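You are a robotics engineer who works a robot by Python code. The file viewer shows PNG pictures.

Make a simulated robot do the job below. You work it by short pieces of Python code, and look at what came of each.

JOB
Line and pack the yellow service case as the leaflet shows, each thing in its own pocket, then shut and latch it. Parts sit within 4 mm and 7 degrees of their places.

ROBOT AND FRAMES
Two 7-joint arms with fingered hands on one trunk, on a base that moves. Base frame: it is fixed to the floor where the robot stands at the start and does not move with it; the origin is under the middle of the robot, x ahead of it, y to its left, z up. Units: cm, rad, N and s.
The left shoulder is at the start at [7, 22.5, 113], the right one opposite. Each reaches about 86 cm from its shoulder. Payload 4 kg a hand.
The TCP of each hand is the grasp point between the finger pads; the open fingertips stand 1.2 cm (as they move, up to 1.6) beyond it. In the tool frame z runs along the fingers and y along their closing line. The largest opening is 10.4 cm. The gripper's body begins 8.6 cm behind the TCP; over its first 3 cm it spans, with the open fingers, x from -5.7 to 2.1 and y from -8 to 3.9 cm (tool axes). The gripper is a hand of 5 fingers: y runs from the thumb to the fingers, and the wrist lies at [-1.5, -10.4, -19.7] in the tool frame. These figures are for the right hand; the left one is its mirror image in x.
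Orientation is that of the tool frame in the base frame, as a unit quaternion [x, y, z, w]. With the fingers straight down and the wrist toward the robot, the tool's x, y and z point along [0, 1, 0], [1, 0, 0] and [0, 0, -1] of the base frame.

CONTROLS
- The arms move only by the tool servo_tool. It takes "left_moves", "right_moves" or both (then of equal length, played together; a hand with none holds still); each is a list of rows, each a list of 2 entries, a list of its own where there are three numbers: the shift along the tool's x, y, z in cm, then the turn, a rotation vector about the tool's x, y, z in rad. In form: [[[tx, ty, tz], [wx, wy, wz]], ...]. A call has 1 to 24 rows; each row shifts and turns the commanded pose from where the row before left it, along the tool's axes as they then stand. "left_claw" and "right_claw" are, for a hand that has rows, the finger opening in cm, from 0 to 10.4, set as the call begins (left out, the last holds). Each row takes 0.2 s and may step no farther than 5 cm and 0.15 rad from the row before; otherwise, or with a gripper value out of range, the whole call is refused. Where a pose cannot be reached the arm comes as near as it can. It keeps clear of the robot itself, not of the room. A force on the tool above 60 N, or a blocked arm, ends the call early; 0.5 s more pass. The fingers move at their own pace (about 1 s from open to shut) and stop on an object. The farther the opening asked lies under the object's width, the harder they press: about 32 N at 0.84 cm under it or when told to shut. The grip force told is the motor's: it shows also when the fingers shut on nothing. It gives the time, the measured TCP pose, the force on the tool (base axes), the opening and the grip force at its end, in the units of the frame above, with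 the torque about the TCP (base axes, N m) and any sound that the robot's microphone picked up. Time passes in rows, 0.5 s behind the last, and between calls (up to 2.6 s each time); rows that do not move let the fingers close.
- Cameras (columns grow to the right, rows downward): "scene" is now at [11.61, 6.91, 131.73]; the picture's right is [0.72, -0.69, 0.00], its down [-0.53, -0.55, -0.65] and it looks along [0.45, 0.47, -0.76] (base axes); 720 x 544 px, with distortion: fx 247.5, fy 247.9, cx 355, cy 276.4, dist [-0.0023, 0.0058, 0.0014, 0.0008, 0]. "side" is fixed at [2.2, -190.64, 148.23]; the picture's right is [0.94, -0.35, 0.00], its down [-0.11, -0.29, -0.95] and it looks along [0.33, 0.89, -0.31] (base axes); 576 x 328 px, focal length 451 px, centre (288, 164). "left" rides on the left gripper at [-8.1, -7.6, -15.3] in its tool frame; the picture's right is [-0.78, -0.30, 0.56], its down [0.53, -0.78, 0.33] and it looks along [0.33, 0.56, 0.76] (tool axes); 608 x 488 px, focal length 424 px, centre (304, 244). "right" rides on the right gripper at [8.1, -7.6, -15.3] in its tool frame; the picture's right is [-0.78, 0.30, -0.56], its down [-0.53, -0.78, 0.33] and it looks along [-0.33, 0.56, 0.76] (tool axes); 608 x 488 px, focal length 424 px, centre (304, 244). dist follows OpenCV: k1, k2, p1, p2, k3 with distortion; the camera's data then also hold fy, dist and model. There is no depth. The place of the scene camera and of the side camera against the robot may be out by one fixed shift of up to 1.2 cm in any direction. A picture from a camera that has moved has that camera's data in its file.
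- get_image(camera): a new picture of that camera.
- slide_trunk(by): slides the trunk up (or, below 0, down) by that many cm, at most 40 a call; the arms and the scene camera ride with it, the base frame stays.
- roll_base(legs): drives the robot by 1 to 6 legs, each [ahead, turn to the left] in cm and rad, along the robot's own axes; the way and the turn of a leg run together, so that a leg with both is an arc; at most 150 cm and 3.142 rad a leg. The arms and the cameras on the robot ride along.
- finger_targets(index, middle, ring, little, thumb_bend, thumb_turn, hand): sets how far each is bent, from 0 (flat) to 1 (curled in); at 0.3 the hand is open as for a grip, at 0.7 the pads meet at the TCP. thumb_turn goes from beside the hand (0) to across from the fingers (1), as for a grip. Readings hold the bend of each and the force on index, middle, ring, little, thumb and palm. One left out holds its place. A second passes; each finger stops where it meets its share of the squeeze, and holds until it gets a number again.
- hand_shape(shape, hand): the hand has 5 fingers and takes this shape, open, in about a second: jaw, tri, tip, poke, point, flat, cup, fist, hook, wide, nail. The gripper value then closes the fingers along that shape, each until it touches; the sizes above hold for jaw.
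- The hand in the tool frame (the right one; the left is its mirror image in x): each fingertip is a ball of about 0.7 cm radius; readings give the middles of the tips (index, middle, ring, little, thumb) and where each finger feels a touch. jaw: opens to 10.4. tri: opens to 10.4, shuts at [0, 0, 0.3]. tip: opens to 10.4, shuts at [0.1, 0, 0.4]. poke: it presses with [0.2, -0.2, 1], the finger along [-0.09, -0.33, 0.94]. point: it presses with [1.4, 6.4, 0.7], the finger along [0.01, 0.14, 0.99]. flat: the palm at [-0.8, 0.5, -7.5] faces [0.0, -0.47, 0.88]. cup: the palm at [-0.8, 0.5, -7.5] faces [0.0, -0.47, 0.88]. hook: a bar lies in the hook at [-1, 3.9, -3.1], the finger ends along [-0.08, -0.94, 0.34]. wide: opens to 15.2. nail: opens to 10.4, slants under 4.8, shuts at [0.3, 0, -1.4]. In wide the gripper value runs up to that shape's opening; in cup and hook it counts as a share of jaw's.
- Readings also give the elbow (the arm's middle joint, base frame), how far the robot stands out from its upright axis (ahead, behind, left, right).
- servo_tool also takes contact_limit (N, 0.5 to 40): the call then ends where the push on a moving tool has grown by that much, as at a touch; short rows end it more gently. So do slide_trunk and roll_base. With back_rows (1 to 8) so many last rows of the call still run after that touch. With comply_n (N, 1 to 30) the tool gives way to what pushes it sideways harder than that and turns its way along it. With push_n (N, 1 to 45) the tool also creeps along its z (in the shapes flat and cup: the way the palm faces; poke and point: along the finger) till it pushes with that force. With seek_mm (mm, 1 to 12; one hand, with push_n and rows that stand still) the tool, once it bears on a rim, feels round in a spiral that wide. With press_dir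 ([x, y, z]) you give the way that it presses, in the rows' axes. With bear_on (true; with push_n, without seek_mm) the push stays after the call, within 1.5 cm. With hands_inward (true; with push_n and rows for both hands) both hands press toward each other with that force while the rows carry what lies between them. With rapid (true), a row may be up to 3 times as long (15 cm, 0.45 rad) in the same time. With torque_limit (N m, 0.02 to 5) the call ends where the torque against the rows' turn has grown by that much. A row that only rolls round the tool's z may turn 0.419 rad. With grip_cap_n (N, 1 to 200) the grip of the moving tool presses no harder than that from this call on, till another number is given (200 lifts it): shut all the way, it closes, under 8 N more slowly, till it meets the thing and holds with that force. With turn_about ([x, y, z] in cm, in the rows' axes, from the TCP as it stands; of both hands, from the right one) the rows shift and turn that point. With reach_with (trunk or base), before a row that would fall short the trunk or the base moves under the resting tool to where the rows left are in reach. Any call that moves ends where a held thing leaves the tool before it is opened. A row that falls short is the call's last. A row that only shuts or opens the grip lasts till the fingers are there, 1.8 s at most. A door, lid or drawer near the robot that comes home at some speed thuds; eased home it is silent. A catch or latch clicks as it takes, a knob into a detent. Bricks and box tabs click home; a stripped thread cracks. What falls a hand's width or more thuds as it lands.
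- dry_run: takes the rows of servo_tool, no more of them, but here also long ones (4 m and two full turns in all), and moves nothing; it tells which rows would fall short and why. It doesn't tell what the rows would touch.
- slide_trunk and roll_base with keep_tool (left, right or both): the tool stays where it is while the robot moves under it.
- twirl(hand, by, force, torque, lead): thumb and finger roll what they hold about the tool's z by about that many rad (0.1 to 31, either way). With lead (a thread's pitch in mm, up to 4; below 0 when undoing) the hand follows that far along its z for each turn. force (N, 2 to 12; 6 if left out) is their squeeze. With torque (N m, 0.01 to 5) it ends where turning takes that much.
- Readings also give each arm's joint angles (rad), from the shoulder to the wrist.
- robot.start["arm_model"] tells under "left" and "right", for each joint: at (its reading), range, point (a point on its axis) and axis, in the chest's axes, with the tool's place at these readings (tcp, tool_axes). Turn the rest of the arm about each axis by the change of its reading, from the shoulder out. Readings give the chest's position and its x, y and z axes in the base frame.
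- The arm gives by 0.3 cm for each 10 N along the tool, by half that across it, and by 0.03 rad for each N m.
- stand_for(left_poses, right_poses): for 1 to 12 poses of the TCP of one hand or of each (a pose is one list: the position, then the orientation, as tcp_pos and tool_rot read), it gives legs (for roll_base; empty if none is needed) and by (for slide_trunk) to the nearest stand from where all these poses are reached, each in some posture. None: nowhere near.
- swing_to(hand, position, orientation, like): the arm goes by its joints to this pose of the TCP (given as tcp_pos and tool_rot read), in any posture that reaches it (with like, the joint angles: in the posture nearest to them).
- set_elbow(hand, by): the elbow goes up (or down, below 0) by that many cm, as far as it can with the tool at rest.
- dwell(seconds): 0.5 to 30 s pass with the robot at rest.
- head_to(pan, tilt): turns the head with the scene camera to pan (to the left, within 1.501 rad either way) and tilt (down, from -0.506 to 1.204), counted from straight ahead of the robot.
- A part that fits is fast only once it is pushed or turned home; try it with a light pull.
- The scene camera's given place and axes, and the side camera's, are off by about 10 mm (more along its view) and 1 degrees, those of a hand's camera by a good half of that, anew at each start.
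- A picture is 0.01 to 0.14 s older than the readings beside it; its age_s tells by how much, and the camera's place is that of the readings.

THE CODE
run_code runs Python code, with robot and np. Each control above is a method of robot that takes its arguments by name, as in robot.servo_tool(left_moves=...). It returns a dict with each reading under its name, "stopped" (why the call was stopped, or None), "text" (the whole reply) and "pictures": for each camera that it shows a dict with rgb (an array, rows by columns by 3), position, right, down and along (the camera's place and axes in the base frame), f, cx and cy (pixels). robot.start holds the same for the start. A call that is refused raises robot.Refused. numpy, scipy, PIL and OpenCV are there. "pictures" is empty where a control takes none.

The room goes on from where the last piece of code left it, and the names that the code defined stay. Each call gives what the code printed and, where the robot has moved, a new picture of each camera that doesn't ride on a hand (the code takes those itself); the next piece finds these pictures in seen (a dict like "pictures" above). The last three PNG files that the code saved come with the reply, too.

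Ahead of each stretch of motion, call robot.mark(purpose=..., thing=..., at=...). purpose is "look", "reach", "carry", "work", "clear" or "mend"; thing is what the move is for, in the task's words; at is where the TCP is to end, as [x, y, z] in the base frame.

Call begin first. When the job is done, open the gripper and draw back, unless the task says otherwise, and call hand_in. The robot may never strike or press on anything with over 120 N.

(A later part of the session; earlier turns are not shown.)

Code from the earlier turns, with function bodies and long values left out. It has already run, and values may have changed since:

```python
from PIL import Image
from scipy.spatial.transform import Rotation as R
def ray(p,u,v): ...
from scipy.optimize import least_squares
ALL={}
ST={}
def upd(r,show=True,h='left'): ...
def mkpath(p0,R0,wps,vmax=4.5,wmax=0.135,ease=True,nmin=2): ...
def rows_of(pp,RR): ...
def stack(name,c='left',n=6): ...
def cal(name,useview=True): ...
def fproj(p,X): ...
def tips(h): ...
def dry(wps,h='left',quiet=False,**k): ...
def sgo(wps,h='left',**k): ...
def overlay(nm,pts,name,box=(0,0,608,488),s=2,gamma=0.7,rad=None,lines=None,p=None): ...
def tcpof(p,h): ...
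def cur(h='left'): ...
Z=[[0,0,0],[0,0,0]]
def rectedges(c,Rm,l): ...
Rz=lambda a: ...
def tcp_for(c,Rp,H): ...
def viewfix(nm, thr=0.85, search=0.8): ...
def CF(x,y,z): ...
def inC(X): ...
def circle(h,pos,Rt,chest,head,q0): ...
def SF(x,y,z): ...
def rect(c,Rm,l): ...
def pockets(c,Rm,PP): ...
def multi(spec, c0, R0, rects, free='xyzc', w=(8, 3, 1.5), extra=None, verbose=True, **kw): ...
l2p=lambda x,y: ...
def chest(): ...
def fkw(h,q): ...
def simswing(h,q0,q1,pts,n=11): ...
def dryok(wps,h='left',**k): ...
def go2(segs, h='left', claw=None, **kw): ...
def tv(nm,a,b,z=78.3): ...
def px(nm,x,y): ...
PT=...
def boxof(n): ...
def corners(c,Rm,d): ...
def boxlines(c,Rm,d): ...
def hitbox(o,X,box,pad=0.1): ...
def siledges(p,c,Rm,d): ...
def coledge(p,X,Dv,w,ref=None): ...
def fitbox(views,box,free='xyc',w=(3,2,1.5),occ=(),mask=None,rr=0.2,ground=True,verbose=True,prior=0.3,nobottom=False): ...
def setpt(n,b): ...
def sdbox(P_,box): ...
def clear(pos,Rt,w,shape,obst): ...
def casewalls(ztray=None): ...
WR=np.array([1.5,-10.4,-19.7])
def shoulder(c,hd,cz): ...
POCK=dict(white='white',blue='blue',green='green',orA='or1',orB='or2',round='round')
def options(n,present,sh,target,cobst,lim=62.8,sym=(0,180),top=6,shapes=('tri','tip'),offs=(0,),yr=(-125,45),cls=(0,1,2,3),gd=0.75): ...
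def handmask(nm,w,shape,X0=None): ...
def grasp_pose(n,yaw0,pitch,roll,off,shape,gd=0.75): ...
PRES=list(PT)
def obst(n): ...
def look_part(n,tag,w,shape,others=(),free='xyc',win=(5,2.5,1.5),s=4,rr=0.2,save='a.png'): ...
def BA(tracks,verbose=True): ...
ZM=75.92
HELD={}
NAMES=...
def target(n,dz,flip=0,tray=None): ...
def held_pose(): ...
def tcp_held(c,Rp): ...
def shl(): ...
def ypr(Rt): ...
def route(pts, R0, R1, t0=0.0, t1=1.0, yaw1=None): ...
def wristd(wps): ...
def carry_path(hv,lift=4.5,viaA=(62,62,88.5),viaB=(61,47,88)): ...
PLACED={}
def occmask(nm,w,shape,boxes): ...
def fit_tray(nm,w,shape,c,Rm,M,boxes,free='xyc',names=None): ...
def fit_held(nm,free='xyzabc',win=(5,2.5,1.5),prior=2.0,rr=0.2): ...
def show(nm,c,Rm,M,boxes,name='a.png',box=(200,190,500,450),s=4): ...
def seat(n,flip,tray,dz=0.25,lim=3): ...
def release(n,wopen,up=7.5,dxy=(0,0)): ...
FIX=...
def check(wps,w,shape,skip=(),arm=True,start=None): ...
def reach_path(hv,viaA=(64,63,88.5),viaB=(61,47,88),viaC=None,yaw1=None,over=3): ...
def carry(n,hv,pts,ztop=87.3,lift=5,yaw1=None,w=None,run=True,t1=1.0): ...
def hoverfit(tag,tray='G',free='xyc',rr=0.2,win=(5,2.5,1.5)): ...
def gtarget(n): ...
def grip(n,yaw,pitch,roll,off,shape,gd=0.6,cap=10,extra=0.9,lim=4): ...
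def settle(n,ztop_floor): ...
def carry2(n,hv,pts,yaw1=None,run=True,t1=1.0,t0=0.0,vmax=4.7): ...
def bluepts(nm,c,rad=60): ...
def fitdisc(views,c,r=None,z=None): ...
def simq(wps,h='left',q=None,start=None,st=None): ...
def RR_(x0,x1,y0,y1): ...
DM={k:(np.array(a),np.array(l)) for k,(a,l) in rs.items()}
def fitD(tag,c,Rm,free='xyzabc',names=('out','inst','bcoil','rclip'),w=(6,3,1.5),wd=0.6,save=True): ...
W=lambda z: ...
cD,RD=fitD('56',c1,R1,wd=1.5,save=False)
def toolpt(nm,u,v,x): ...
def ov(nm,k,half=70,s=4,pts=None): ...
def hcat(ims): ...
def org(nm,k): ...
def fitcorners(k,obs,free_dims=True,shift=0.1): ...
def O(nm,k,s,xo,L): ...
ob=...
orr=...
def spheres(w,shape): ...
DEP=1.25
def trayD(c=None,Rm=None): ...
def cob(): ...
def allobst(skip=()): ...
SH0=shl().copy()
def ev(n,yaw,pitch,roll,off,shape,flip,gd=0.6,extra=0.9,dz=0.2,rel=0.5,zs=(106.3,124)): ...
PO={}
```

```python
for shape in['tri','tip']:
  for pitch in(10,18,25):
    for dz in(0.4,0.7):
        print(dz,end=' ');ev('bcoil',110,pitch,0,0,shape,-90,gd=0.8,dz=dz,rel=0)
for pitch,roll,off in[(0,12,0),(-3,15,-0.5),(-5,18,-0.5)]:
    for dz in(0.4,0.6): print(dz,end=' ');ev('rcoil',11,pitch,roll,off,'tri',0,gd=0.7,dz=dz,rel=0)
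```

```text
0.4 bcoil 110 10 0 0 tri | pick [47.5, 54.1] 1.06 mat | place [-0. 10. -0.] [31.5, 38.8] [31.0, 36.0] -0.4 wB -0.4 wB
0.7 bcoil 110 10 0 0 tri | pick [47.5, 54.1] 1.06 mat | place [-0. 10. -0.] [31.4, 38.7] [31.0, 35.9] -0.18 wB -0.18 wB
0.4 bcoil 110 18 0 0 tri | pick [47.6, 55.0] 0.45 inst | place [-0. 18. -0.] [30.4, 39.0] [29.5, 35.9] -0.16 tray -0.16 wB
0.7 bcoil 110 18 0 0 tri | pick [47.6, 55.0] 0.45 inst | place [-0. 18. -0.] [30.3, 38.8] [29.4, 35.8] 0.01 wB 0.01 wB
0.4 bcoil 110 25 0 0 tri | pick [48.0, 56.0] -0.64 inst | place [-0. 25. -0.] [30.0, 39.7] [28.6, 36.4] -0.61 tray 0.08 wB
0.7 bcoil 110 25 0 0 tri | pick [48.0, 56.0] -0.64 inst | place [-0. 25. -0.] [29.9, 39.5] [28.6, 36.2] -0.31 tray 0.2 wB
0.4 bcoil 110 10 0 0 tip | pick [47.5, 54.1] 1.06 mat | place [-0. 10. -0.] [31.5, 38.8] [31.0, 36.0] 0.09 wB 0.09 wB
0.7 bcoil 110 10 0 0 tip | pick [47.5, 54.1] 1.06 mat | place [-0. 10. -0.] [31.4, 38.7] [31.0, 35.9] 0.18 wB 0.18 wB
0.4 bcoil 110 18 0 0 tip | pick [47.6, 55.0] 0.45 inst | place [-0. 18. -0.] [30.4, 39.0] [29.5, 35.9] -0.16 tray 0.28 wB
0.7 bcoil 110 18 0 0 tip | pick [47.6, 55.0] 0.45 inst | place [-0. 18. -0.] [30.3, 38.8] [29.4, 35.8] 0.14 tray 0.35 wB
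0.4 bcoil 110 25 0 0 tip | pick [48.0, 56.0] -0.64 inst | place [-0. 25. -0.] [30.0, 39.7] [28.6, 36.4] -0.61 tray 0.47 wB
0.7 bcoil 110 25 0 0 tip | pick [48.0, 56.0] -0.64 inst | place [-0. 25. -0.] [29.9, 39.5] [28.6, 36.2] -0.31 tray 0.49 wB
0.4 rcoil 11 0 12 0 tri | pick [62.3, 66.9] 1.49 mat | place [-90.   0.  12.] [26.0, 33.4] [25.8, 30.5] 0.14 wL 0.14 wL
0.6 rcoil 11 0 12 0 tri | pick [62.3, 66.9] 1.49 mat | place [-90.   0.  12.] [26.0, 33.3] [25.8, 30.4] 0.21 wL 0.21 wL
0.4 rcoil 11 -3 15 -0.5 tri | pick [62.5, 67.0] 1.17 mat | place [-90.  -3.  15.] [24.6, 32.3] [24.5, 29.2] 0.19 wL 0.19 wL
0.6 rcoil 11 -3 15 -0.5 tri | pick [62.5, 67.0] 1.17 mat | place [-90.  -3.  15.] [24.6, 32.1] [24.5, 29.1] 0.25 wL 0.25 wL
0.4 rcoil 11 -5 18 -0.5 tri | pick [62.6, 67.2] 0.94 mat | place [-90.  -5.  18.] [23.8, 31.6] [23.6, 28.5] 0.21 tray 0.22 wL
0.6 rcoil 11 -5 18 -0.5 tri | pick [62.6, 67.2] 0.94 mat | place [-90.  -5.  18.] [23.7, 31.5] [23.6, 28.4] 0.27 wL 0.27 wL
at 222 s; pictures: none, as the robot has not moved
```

```python
n='rcoil';G=(11,0,12,0,'tri');print(NAMES)
g,Rt,wd=grasp_pose(n,*G,0.75);hv=(g+[0,0,4.5+18],Rt)
p,R0=cur('left')
wps=route([p,(57.5,46,90),(64,70,96),(76,93,100.5),hv[0]],R0,Rt,t0=0.3)
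check(wps,4,'tri');assert dry(wps)
robot.mark(purpose="reach",thing=NAMES[n],at=g.tolist())
r=sgo(wps,claw=wd+1.2)
r=upd(robot.slide_trunk(by=-18))
stack('57','left');print(cur('left')[0]-g)
Image.fromarray(ov('57_left',n,s=4,pts=tips('left')[[0,1,4]])).save('a.png');print(org('57_left',n))
```

```text
{'green': 'green plug', 'white': 'white plug', 'blue': 'blue plug', 'orA': 'orange connector', 'orB': 'orange connector', 'round': 'round blue-topped part', 'rcoil': 'red lead', 'bcoil': 'black lead', 'inst': 'meter', 'rprobe': 'red probe', 'bprobe': 'black probe', 'rclip': 'red clip', 'bclip': 'black clip', 'tray': 'dark tray'}
wrist (np.float64(26.9), np.float64(61.9), 17) | nearest [(4.4, 'wB', '0%'), (4.57, 'lid', '0%'), (4.75, 'wL', '15%'), (5.29, 'tray', '0%'), (10.88, 'wF', '0%')]
17 rows: every row is in reach
t 225.7 stop None | pos [80.54, 99.57, 100.97] F [0.9, 1.1, -0.4] w 3.82 g 0.1
   err [ 0.06 -0.14 -0.22] [-0.55  0.33 -0.17] q [ 1.56  1.54 -1.73  0.64  1.65 -0.81 -0.23] elb [43.45, 81.67, 123.87] chest z 124.01
t 228.4 stop None | pos [80.68, 99.56, 83.25] F [-0.3, -0.7, -0.9] w 3.82 g 0.1
[ 0.07 -0.12  4.36]
[281 246]
at 228 s; pictures: scene, side, t.png, a.png
```

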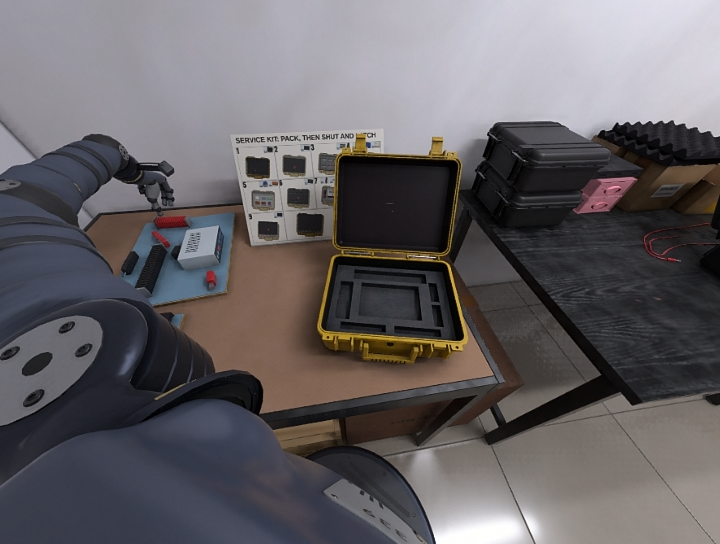

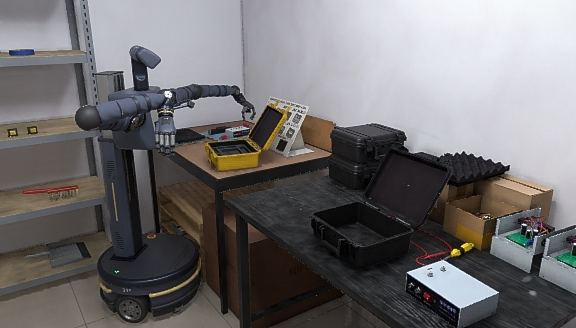

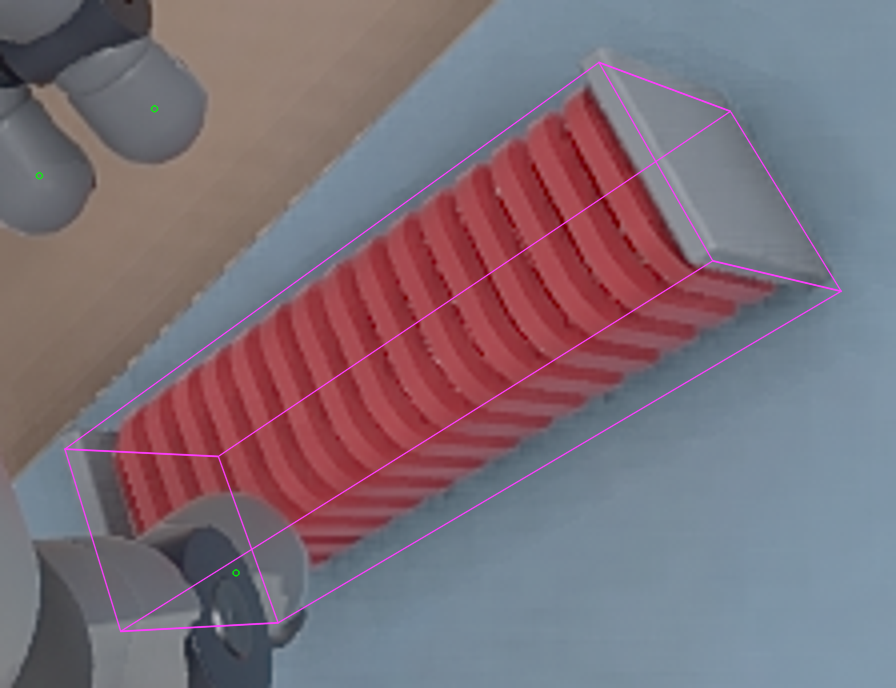

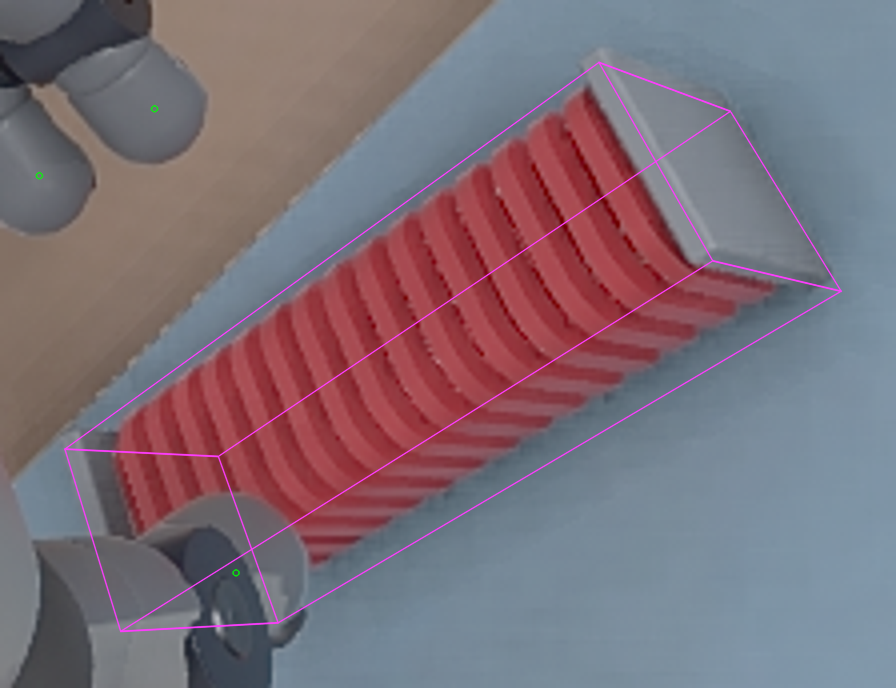

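```python
PT[n][0]+=0.08;PT[n][1]+=0.02
ok=grip(n,*G,gd=0.75,extra=1.2,cap=12);print(ok,HELD['t'],ST['left_fingertips'])
stack('58','left')
def ovh(nm,b=None,s=4,extra=[],pad=15,pts=None):
    b=b or held_pose();K=fproj(cal(nm),corners(*b));x0,y0=np.maximum(K.min(0)-pad,0).astype(int);x1,y1=np.minimum(K.max(0)+pad,[608,488]).astype(int)
    overlay(nm,pts,'a.png',box=(x0,y0,x1,y1),s=s,lines=boxlines(*b)+extra,gamma=0.6);print('origin',x0,y0,'s',s);global LASTO;LASTO=(x0,y0,s)
ovh('58_left')
```

```text
clearance (np.float64(2.708609491636154), 'rprobe')
t 230.5 stop None | pos [80.78, 99.75, 78.85] F [0.1, 0.8, -0.9] w 3.82 g 0.0
   err [ 0.08 -0.07  0.07] [ 0.18 -0.3  -0.06] ff [0.1, 0.0, 0.0, 0.0, 0.1, 0.0] T [0.0, -0.01, -0.04]
t 231.6 stop None | pos [80.77, 99.74, 78.88] F [-0.3, 0.6, -0.5] w 2.32 g 11.8
  ff [2.1, 2.9, 0.0, 0.0, 5.4, 0.0] tips [[-0.91, 1.93, 0.4], [0.72, 1.86, 0.39], [0.02, -2.01, 0.32]] [[-0.83, 1.34, 0.34], [0.79, 1.39, 0.3], None, None, [0.08, -1.44, 0.34]]
False [-0.08 -0.01  1.19] [[-0.91, 1.93, 0.4], [0.72, 1.86, 0.39], [2.49, -0.65, -5.68], [3.62, -0.83, -6.28], [0.02, -2.01, 0.32]]
origin 222 224 s 4
at 232 s; pictures: scene, side, a.png
```

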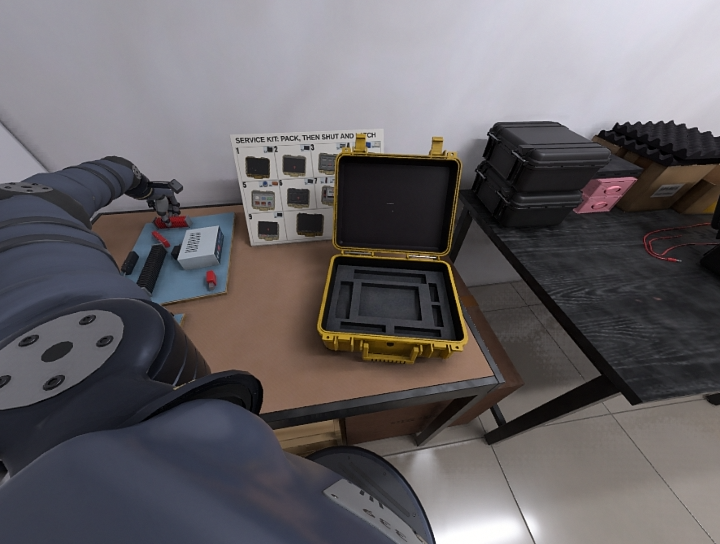

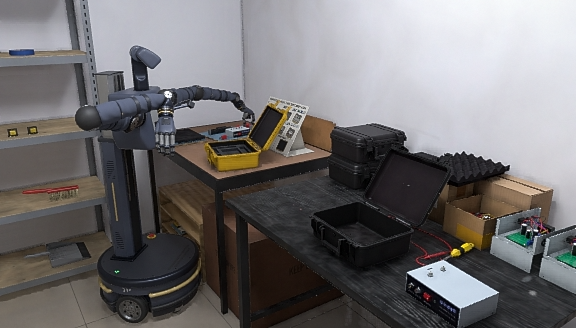

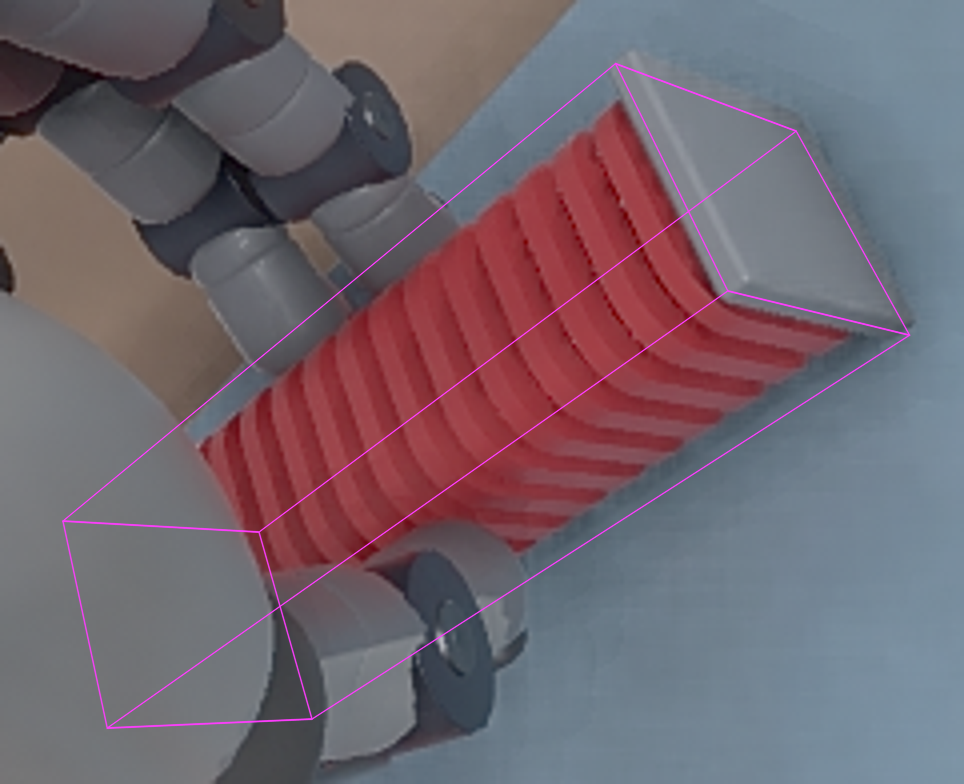

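```python
def heldcorners(nm,L,free='xyc',prior=0.3):
    x0,y0,s=LASTO;c,Rm,d=held_pose();idx=['xyzabc'.index(k) for k in free]
    def mk(v):
        x=np.zeros(6);x[idx]=v;return c+x[:3],R.from_rotvec(x[3:]).as_matrix()@Rm
    def f(v):
        c2,R2=mk(v);return np.r_[np.concatenate([fproj(cal(nm),c2+R2@(np.array([sg[0],sg[1],2*sg[2]-1])*d/2))[0]-[x0+(u+.5)/s-.5,y0+(w+.5)/s-.5] for sg,u,w in L]),v/np.array([prior]*3+[prior/4]*3)[idx]]
    r_=least_squares(f,np.zeros(len(idx)));c2,R2=mk(r_.x);print('held shift',c2-c,'rot',np.degrees(R.from_matrix(R2@Rm.T).as_rotvec()),'res',r_.fun[:2*len(L)])
    p,Rt=tcpof(ALL[nm],'left');HELD.update(t=Rt.T@(c2-p),R=Rt.T@R2)
heldcorners('58_left',[((-1,-1,1),632,50),((-1,1,1),745,290),((-1,1,0),915,325)],free='xy')
PRES.remove(n)
def target(n,dz,flip=0,tray=None):
    c_,R_,PP,depth=tray or trayD()
    a,l=PP[POCK[n]];Rp=R_@Rz(flip)
    return c_+R_@(a+PO.get(n,0))+[0,0,-depth+HELD['d'][2]/2+dz],Rp
hv=tcp_held(*target(n,DEP+1.3,0));print(hv[0],ypr(hv[1]))
pts=[(73,88,88),(62,64,89),(56,48,89)]
carry(n,hv,pts,yaw1=-90,ztop=88.3,run=False)
```

```text
held shift [ 0.01 -0.16  0.  ] rot [0. 0. 0.] res [-1.12  1.22 -0.81 -1.82  1.91  0.8 ]
[52.66 40.92 85.32] [-90.39   0.31  12.18]
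wrist (np.float64(25.8), np.float64(62.2), 21) | nearest [(1.22, 'wL', '100%'), (1.3, 'tray', '100%'), (3.21, 'rprobe', '0%'), (3.67, 'wB', '84%'), (3.87, 'inst', '19%')]
23 rows
at 232 s; pictures: scene, side
```

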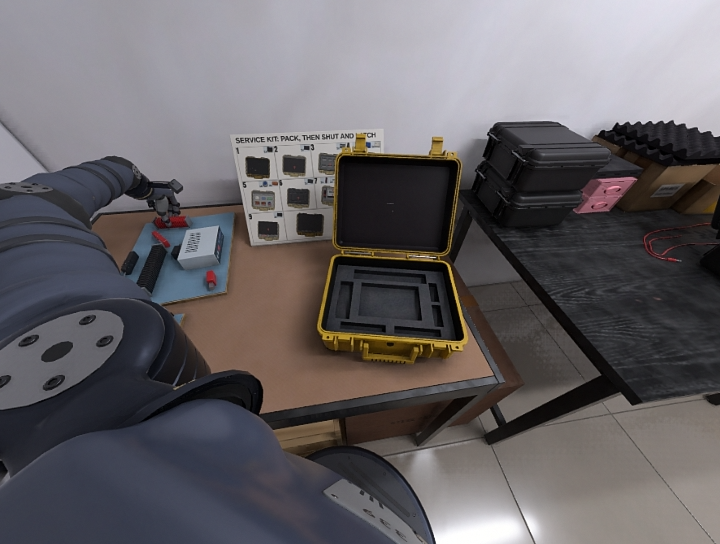

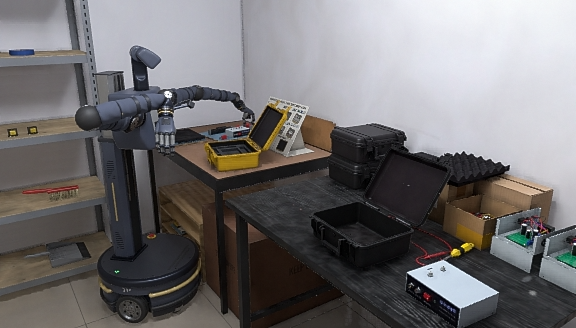

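```python
carry(n,hv,pts,yaw1=-90,ztop=88.3)
def hoverD(tag,names=None):
    stack(tag,'left');nm=tag+'_left'
    cg,Rg=fit_tray(nm,HELD['wd'],HELD['shape'],cD,RD,DM,[held_pose()]+list(PLACED.values()),names=names)
    ovh(nm,extra=[rect(cg+Rg@a,Rg,l) for a,l in DM.values()],pad=45,s=3);return cg,Rg
cg,Rg=hoverD('59')
```

```text
wrist (np.float64(25.8), np.float64(62.2), 21) | nearest [(1.22, 'wL', '100%'), (1.3, 'tray', '100%'), (3.21, 'rprobe', '0%'), (3.67, 'wB', '84%'), (3.87, 'inst', '19%')]
23 rows
t 236.7 stop None | pos [52.85, 40.98, 85.34] F [-0.2, -0.8, -0.7] w 2.1 g 12.0
   err [ 0.14  0.04 -0.07] q [ 1.55  1.55 -1.59  2.43  1.47 -0.87 -0.22] elbow [43.18, 81.81, 105.75] ff [5.2, 6.0, 0.0, 0.1, 11.3, 0.0]
tray shift [-0.11  0.07  0.  ] yaw -0.04
origin 194 192 s 3
at 237 s; pictures: scene, side, a.png
```

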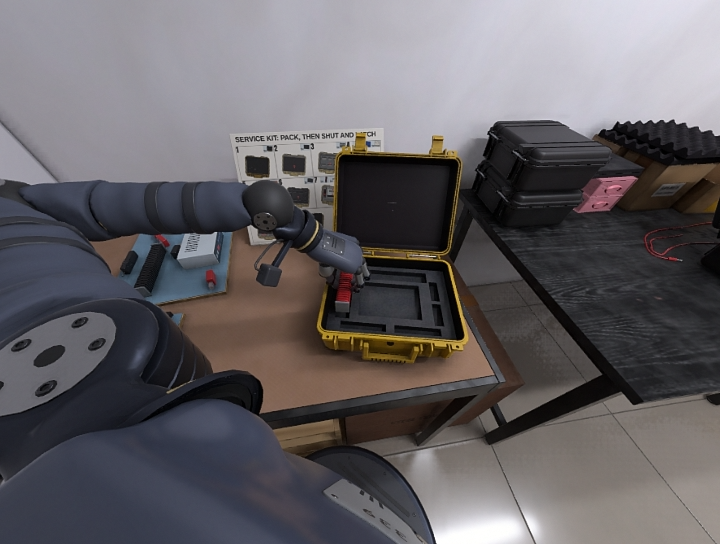

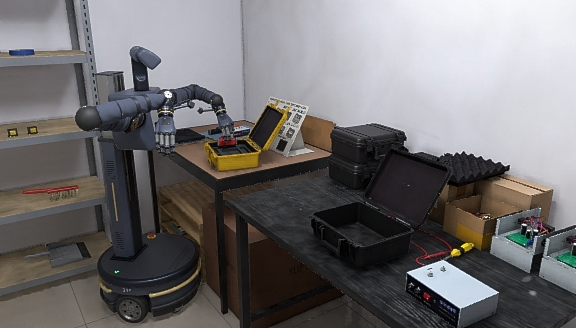

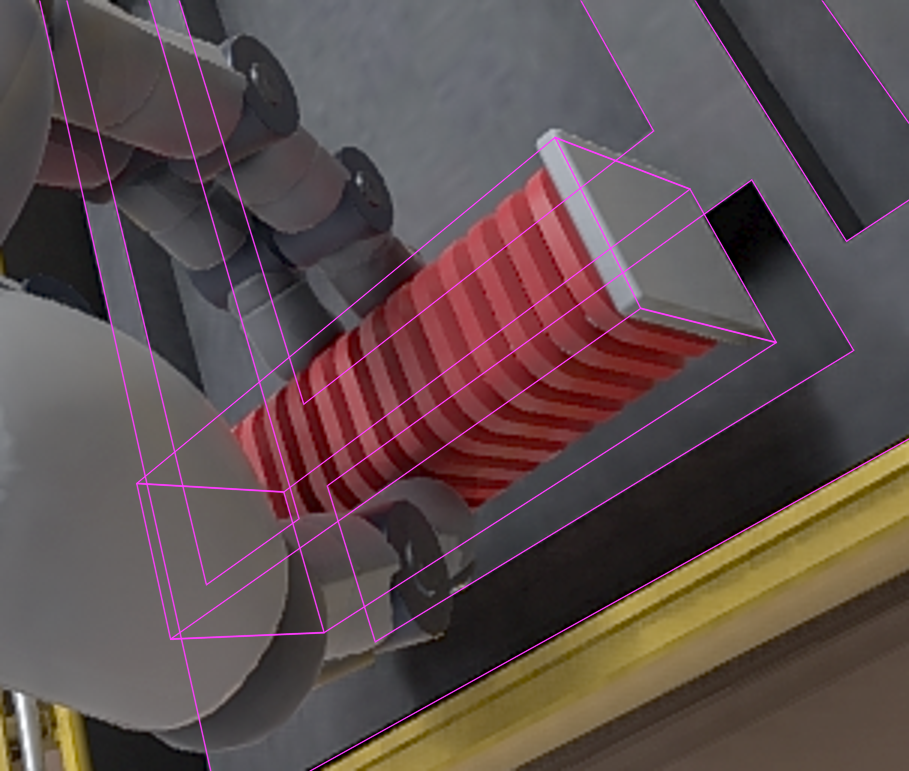

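```python
def nudge(dxyz=(0,0,0),dyaw=0):
    c,Rm,d=held_pose();p,Rt=cur('left');HELD.update(t=Rt.T@(c+dxyz-p),R=Rt.T@Rz(dyaw)@Rm)
nudge((0,-0.02,0),0.7)
r,dz=seat(n,0,trayD(cg,Rg),dz=0.35);print(r['left_touch'])
stack('60','left');ovh('60_left',extra=[rect(cg+Rg@a,Rg,l) for a,l in DM.values()],pad=45,s=3)
```

```text
tips above plate [1.38 1.73 1.64]
t 238.8 stop None | pos [52.52, 40.92, 83.17] F [-0.2, -0.1, -0.4] w 2.1 g 11.8
   err [-0.11 -0.17  0.03] [-0.21 -0.15  0.14] ff [5.1, 6.0, 0.1, 0.0, 11.3, 0.0] T [-0.01, 0.04, -0.02]
part vs seat [-0.11 -0.17  0.38] [-0.21 -0.15  0.14]
[[-0.96, 1.23, 0.42], [0.95, 1.33, 0.41], None, None, [-0.01, -1.41, 0.27]]
origin 194 191 s 3
at 239 s; pictures: scene, side, a.png
```

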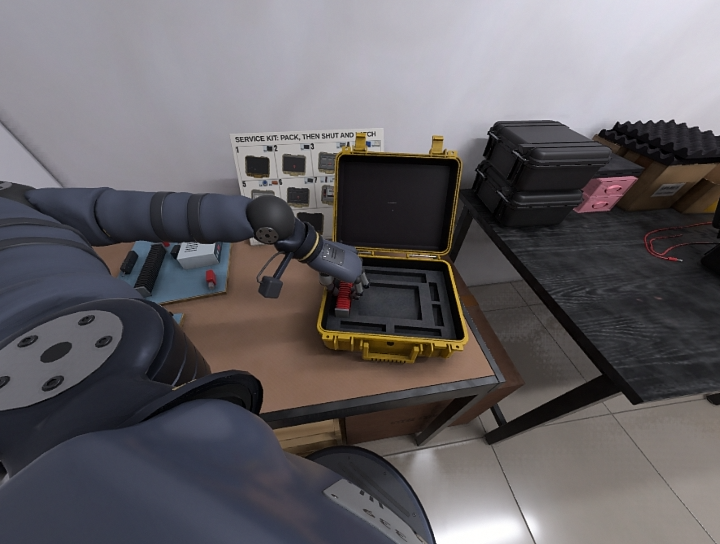

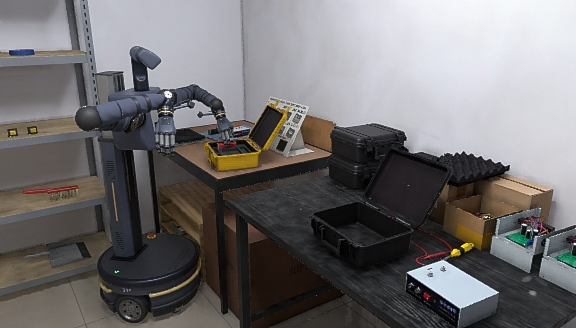

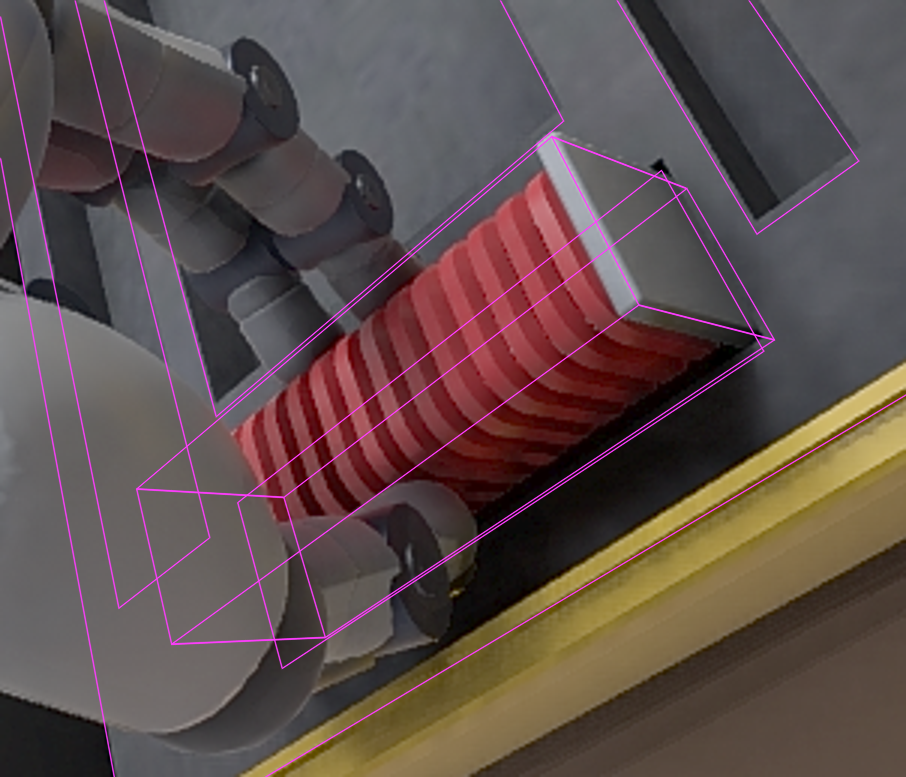

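```python
def release2(n,wopen,shift=(0,0),up=6,dxy=(0,0),R1=None):
    p,Rt=cur('left');PLACED[n]=held_pose();p1=p+[shift[0],shift[1],0]
    tg=p1+[dxy[0],dxy[1],up]
    robot.mark(purpose="clear",thing=NAMES[n],at=tg.tolist())
    rows=rows_of([p,p1],[Rt,Rt])+[Z]+rows_of(*mkpath(p1,Rt,[(p1+[0,0,2.0],Rt)],vmax=1.1,ease=False))+rows_of(*mkpath(p1+[0,0,2.0],Rt,[(tg,Rt if R1 is None else R1)],vmax=3,ease=False))
    t=robot.dry_run(left_moves=rows)['text'];assert 'every row' in t,t
    r=upd(robot.servo_tool(left_moves=rows,left_claw=wopen));print([l for l in r['text'].split('\n') if 'sound' in l]);HELD.clear()
    settle(n,cD[2]-DEP);return r
r=release2(n,3.1,shift=(0,-0.1),up=5.5,dxy=(1,0))
def lookD(tag,w,shape,box=(200,130,560,460)):
    stack(tag,'left');nm=tag+'_left'
    cg,Rg=fit_tray(nm,w,shape,cD,RD,DM,list(PLACED.values()))
    show(nm,cg,Rg,DM,[(b[0]+cg-cD,b[1],b[2]) for b in PLACED.values()],box=box,s=3);return cg,Rg
cg,Rg=lookD('61',3.1,'tri')
```

```text
t 241.1 stop None | pos [53.57, 40.91, 88.71] F [-0.5, 0.4, 0.4] w 3.03 g 0.1
[]
tray shift [-0.06 -0.1   0.  ] yaw -0.05
at 241 s; pictures: scene, side, a.png
```

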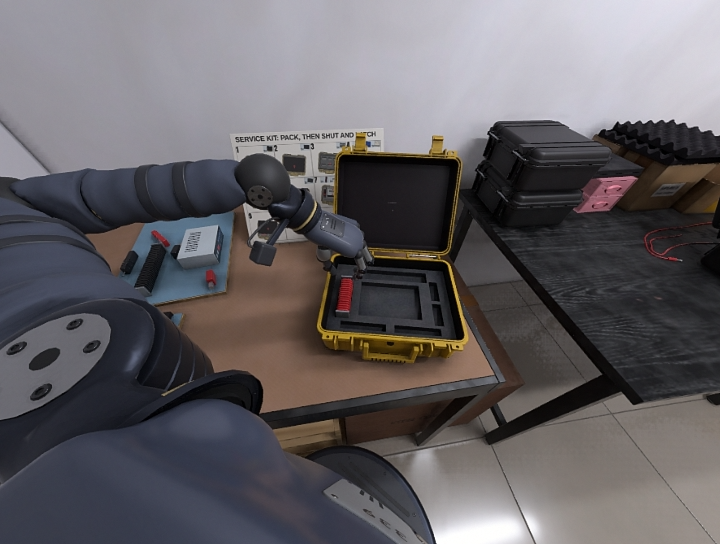

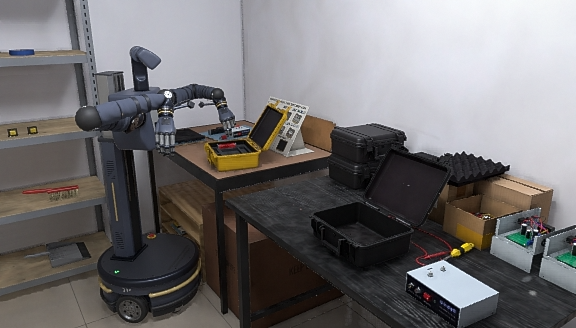

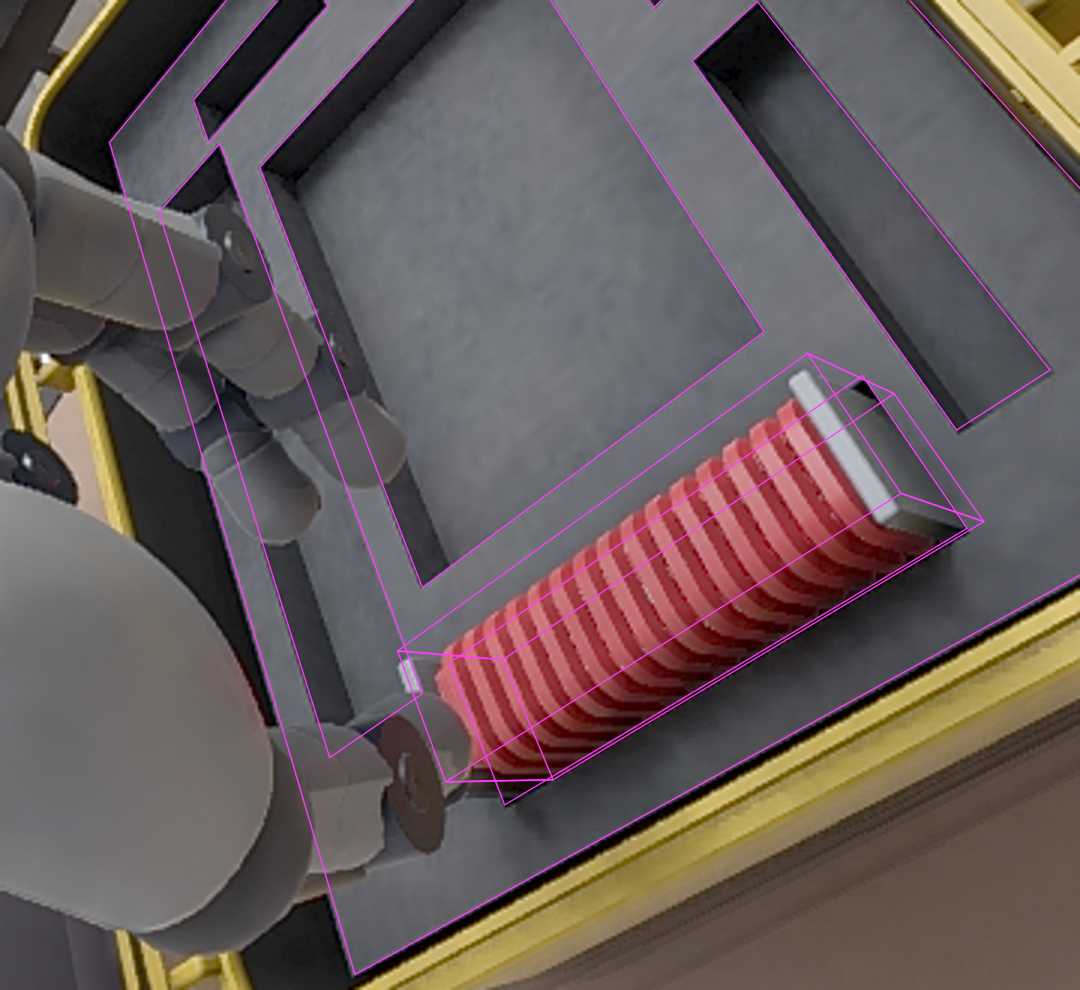

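```python
a,l=DM['rcoil'];PLACED['rcoil']=(cD+RD@a+[0,0,-DEP+3.36/2],RD,PLACED['rcoil'][2])
n='bcoil'
for args in[(110,15,0,0,'tri',-90),(110,15,5,0,'tri',-90),(-70,15,8,0,'tri',90),(-70,12,8,0,'tri',90),(-70,15,12,0,'tri',90),(-70,15,-8,0,'tri',90),(-70,12,10,0,'tip',90)]:
    for dz in(0.5,0.7): print(dz,end=' ');ev(n,*args,gd=0.75,dz=dz,rel=0)
```

```text
0.5 bcoil 110 15 0 0 tri | pick [47.5, 54.6] 0.74 mat | place [-0. 15. -0.] [30.7, 38.8] [30.0, 35.8] -0.14 wB -0.14 wB
0.7 bcoil 110 15 0 0 tri | pick [47.5, 54.6] 0.74 mat | place [-0. 15. -0.] [30.7, 38.7] [30.0, 35.7] -0.04 wB -0.04 wB
0.5 bcoil 110 15 5 0 tri | pick [49.2, 56.1] 0.66 mat | place [-0. 15.  5.] [32.0, 39.8] [31.2, 36.9] -0.13 wB -0.13 wB
0.7 bcoil 110 15 5 0 tri | pick [49.2, 56.1] 0.66 mat | place [-0. 15.  5.] [31.9, 39.7] [31.2, 36.8] -0.02 wB -0.02 wB
0.5 bcoil -70 15 8 0 tri | pick [61.4, 67.1] 0.61 mat | place [-0. 15.  8.] [32.8, 40.5] [32.0, 37.6] -0.12 wB -0.12 wB
0.7 bcoil -70 15 8 0 tri | pick [61.4, 67.1] 0.61 mat | place [-0. 15.  8.] [32.7, 40.4] [32.0, 37.5] -0.02 wB -0.02 wB
0.5 bcoil -70 12 8 0 tri | pick [60.7, 66.2] 0.84 mat | place [-0. 12.  8.] [33.2, 40.4] [32.6, 37.7] -0.21 wB -0.21 wB
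0.7 bcoil -70 12 8 0 tri | pick [60.7, 66.2] 0.84 mat | place [-0. 12.  8.] [33.1, 40.3] [32.6, 37.6] -0.09 wB -0.09 wB
0.5 bcoil -70 15 12 0 tri | pick [60.4, 66.2] 0.55 mat | place [-0. 15. 12.] [33.9, 41.5] [33.2, 38.7] -0.12 wB -0.12 wB
0.7 bcoil -70 15 12 0 tri | pick [60.4, 66.2] 0.55 mat | place [-0. 15. 12.] [33.8, 41.4] [33.1, 38.6] -0.01 wB -0.01 wB
0.5 bcoil -70 15 -8 0 tri | pick [65.7, 71.1] 0.61 mat | place [-0. 15. -8.] [29.0, 37.7] [28.2, 34.6] -0.35 wB -0.35 wB
0.7 bcoil -70 15 -8 0 tri | pick [65.7, 71.1] 0.61 mat | place [-0. 15. -8.] [29.0, 37.6] [28.1, 34.5] -0.2 wB -0.2 wB
0.5 bcoil -70 12 10 0 tip | pick [60.2, 65.6] 0.96 mat | place [-0. 12. 10.] [33.7, 40.8] [33.1, 38.1] 0.15 wB 0.15 wB
0.7 bcoil -70 12 10 0 tip | pick [60.2, 65.6] 0.96 mat | place [-0. 12. 10.] [33.6, 40.7] [33.1, 38.0] 0.22 wB 0.22 wB
at 241 s; pictures: none, as the robot has not moved
```

```python
TILT={}
def Ry_(a): return R.from_euler('y',a,degrees=True).as_matrix()
def Rx_(a): return R.from_euler('x',a,degrees=True).as_matrix()
def target(n,dz,flip=0,tray=None,H=None):
    c_,R_,PP,depth=tray or trayD();H=HELD['d'][2] if H is None else H
    a,l=PP[POCK[n]];T=TILT.get(n,np.eye(3));Rp=R_@T@Rz(flip)
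    return c_+R_@(a+PO.get(n,0))+[0,0,-depth+dz]+R_@T@[0,0,H/2],Rp
def ev(n,yaw,pitch,roll,off,shape,flip,gd=0.6,extra=0.9,dz=0.2,rel=0.5,zs=(106.3,124)):
    g,Rt,wd=grasp_pose(n,yaw,pitch,roll,off,shape,gd)
    c,Rm,d=boxof(n);h=(Rt.T@(c-g),Rt.T@Rm)
    p2,R2=tcp_for(*target(n,dz,flip,H=d[2]),h)
    O=obst(n);O['mat']=(np.array([70,90,75.]),np.eye(3),np.array([80,80,2.]));O['leaflet']=FIX['leaflet']
    D=lambda p,R_:[float(np.round(np.linalg.norm(p+R_@WR-np.r_[SH0[:2],z]),1)) for z in zs]
    c1=clear(g,Rt,wd+extra,shape,O);cs=sorted((round(float(clear(p2,R2,wd+rel,shape,{k:v})[0]),2),k) for k,v in cob().items())
    print(n,yaw,pitch,roll,off,shape,'| pick',D(g,Rt),round(c1[0],2),c1[1],'| place',ypr(R2).round(),D(p2,R2),D(p2+[0,0,5],R2),cs[:3])
    return (g,Rt),(p2,R2)
for tl in(6,9,12):
    TILT['bcoil']=Ry_(-tl)
    for args in[(-70,0,0,0,'tri',90),(-70,4,0,0,'tri',90)]:
        print(tl,end=' ');ev(n,*args,gd=0.8,dz=0.45,rel=0)
```

```text
6 bcoil -70 0 0 0 tri | pick [60.0, 64.7] 1.82 mat | place [-0.  6. -0.] [32.0, 38.7] [31.7, 36.1] [(-0.16, 'wB'), (0.59, 'lid'), (0.87, 'tray')]
6 bcoil -70 4 0 0 tri | pick [60.9, 65.8] 1.52 mat | place [-0. 10. -0.] [31.3, 38.6] [30.8, 35.8] [(-0.06, 'wB'), (0.6, 'tray'), (0.72, 'lid')]
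9 bcoil -70 0 0 0 tri | pick [60.0, 64.7] 1.82 mat | place [-0.  9. -0.] [31.3, 38.4] [30.9, 35.7] [(0.07, 'wB'), (0.74, 'tray'), (0.85, 'lid')]
9 bcoil -70 4 0 0 tri | pick [60.9, 65.8] 1.52 mat | place [-0. 13. -0.] [30.7, 38.4] [30.1, 35.5] [(0.18, 'wB'), (0.47, 'tray'), (0.98, 'lid')]
12 bcoil -70 0 0 0 tri | pick [60.0, 64.7] 1.82 mat | place [-0. 12. -0.] [30.7, 38.3] [30.2, 35.4] [(0.31, 'wB'), (0.61, 'tray'), (1.11, 'lid')]
12 bcoil -70 4 0 0 tri | pick [60.9, 65.8] 1.52 mat | place [-0. 16. -0.] [30.2, 38.4] [29.4, 35.4] [(0.34, 'tray'), (0.41, 'wB'), (1.24, 'lid')]
at 241 s; pictures: none, as the robot has not moved
```

```python
TILT['bcoil']=Ry_(-10);G=(-70,2,0,0,'tri')
g,Rt,wd=grasp_pose(n,*G,0.8);hv=(g+[0,0,4.5],Rt)
p,R0=cur('left')
wps=route([p,(55.5,52,89.3),(59.5,84,87),hv[0]],R0,Rt,t0=0.3)
check(wps,4,'tri');assert dry(wps);q=simq(wps)
robot.mark(purpose="reach",thing=NAMES[n],at=g.tolist())
r=sgo(wps,claw=wd+1.2)
stack('62','left');print(cur('left')[0]-g)
ovh('62_left',boxof(n),s=3,pts=tips('left')[[0,1,4]])
```

```text
wrist (np.float64(27.0), np.float64(59.9), 13) | nearest [(3.09, 'bcoil', '100%'), (3.82, 'inst', '92%'), (4.02, 'wL', '0%'), (4.3, 'p_rcoil', '3%'), (5.08, 'bprobe', '100%')]
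13 rows: every row is in reach
[54. 41. 89.] [-91.   0.  12.] [ 1.59  1.54 -1.49  2.4   1.59 -0.96 -0.27] 0.0
[56. 52. 89.] [-87.   1.  10.] [ 1.63  1.89 -1.5   2.29  1.91 -1.05 -0.71] 0.0
[57. 66. 89.] [-80.   2.   6.] [ 1.67  2.1  -1.54  1.99  2.1  -1.25 -1.06] 0.0
[59. 79. 88.] [-73.   2.   1.] [ 1.68  2.1  -1.57  1.55  2.17 -1.46 -1.32] 0.0
[60. 91. 84.] [-70.   2.  -0.] [ 1.71  1.95 -1.68  0.97  2.2  -1.63 -1.68] 0.0
[60. 93. 83.] [-70.   2.   0.] [ 1.72  1.91 -1.73  0.85  2.21 -1.66 -1.75] 0.0
t 244.2 stop None | pos [60.24, 93.1, 83.28] F [-1.3, 0.3, 0.0] w 3.69 g 0.0
   err [ 0.11 -0.06 -0.07] [-0.29 -0.06 -0.18] q [ 1.67  1.9  -1.72  0.83  2.25 -1.65 -1.77] elb [32.62, 86.54, 104.52] chest z 105.71
[ 0.11 -0.06  4.43]
origin 222 222 s 3
at 244 s; pictures: scene, side, a.png
```

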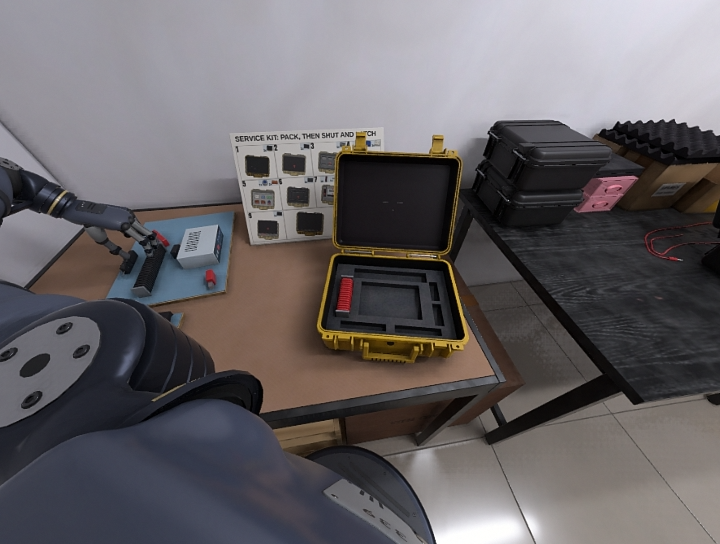

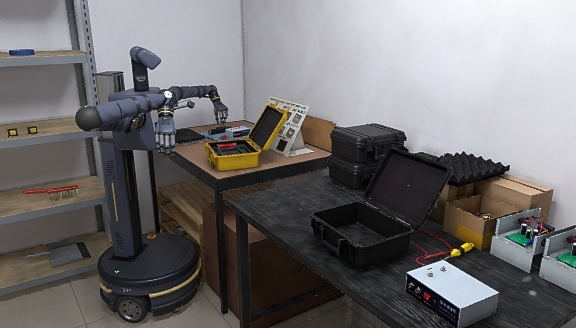

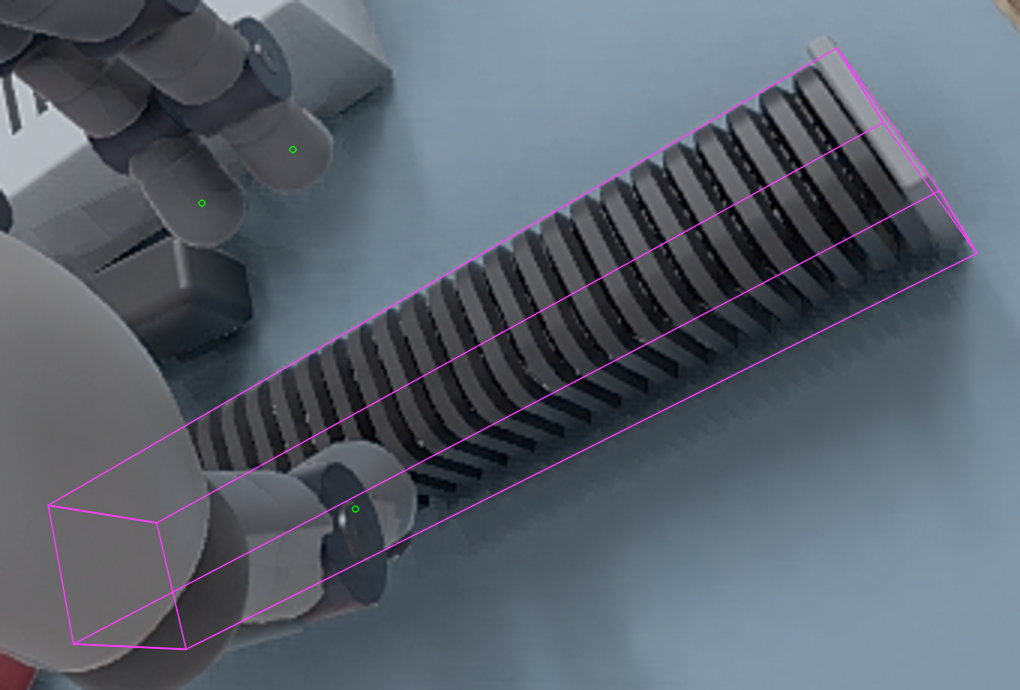

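```python
PT[n][0]+=0.2*np.cos(np.radians(-70));PT[n][1]+=0.2*np.sin(np.radians(-70))
ok=grip(n,*G,gd=0.8,extra=1.2,cap=12);print(ok,HELD['t'],ST['left_fingertips'])
stack('63','left');ovh('63_left',s=3)
```

```text
clearance (np.float64(1.868930224792057), 'inst')
t 246.4 stop None | pos [60.06, 92.92, 78.92] F [1.2, 0.3, 0.2] w 3.69 g 0.1
   err [-0.19  0.08  0.06] [ 0.21 -0.01  0.23] ff [0.0, 0.0, 0.1, 0.0, 0.0, 0.0] T [0.01, 0.0, -0.01]
t 247.5 stop None | pos [60.05, 92.95, 78.89] F [-0.1, 0.2, 0.2] w 2.3 g 12.1
  ff [5.2, 3.0, 0.1, 0.0, 8.6, 0.1] tips [[-0.9, 1.81, 0.41], [0.89, 1.9, 0.3], [-0.01, -2.0, 0.38]] [[-0.94, 1.38, 0.4], [0.91, 1.27, 0.31], None, None, [0.03, -1.42, 0.29]]
True [ 0.15 -0.05  1.24] [[-0.9, 1.81, 0.41], [0.89, 1.9, 0.3], [2.51, -0.74, -5.71], [3.62, -0.8, -6.33], [-0.01, -2.0, 0.38]]
origin 160 182 s 3
at 247 s; pictures: scene, side, a.png
```

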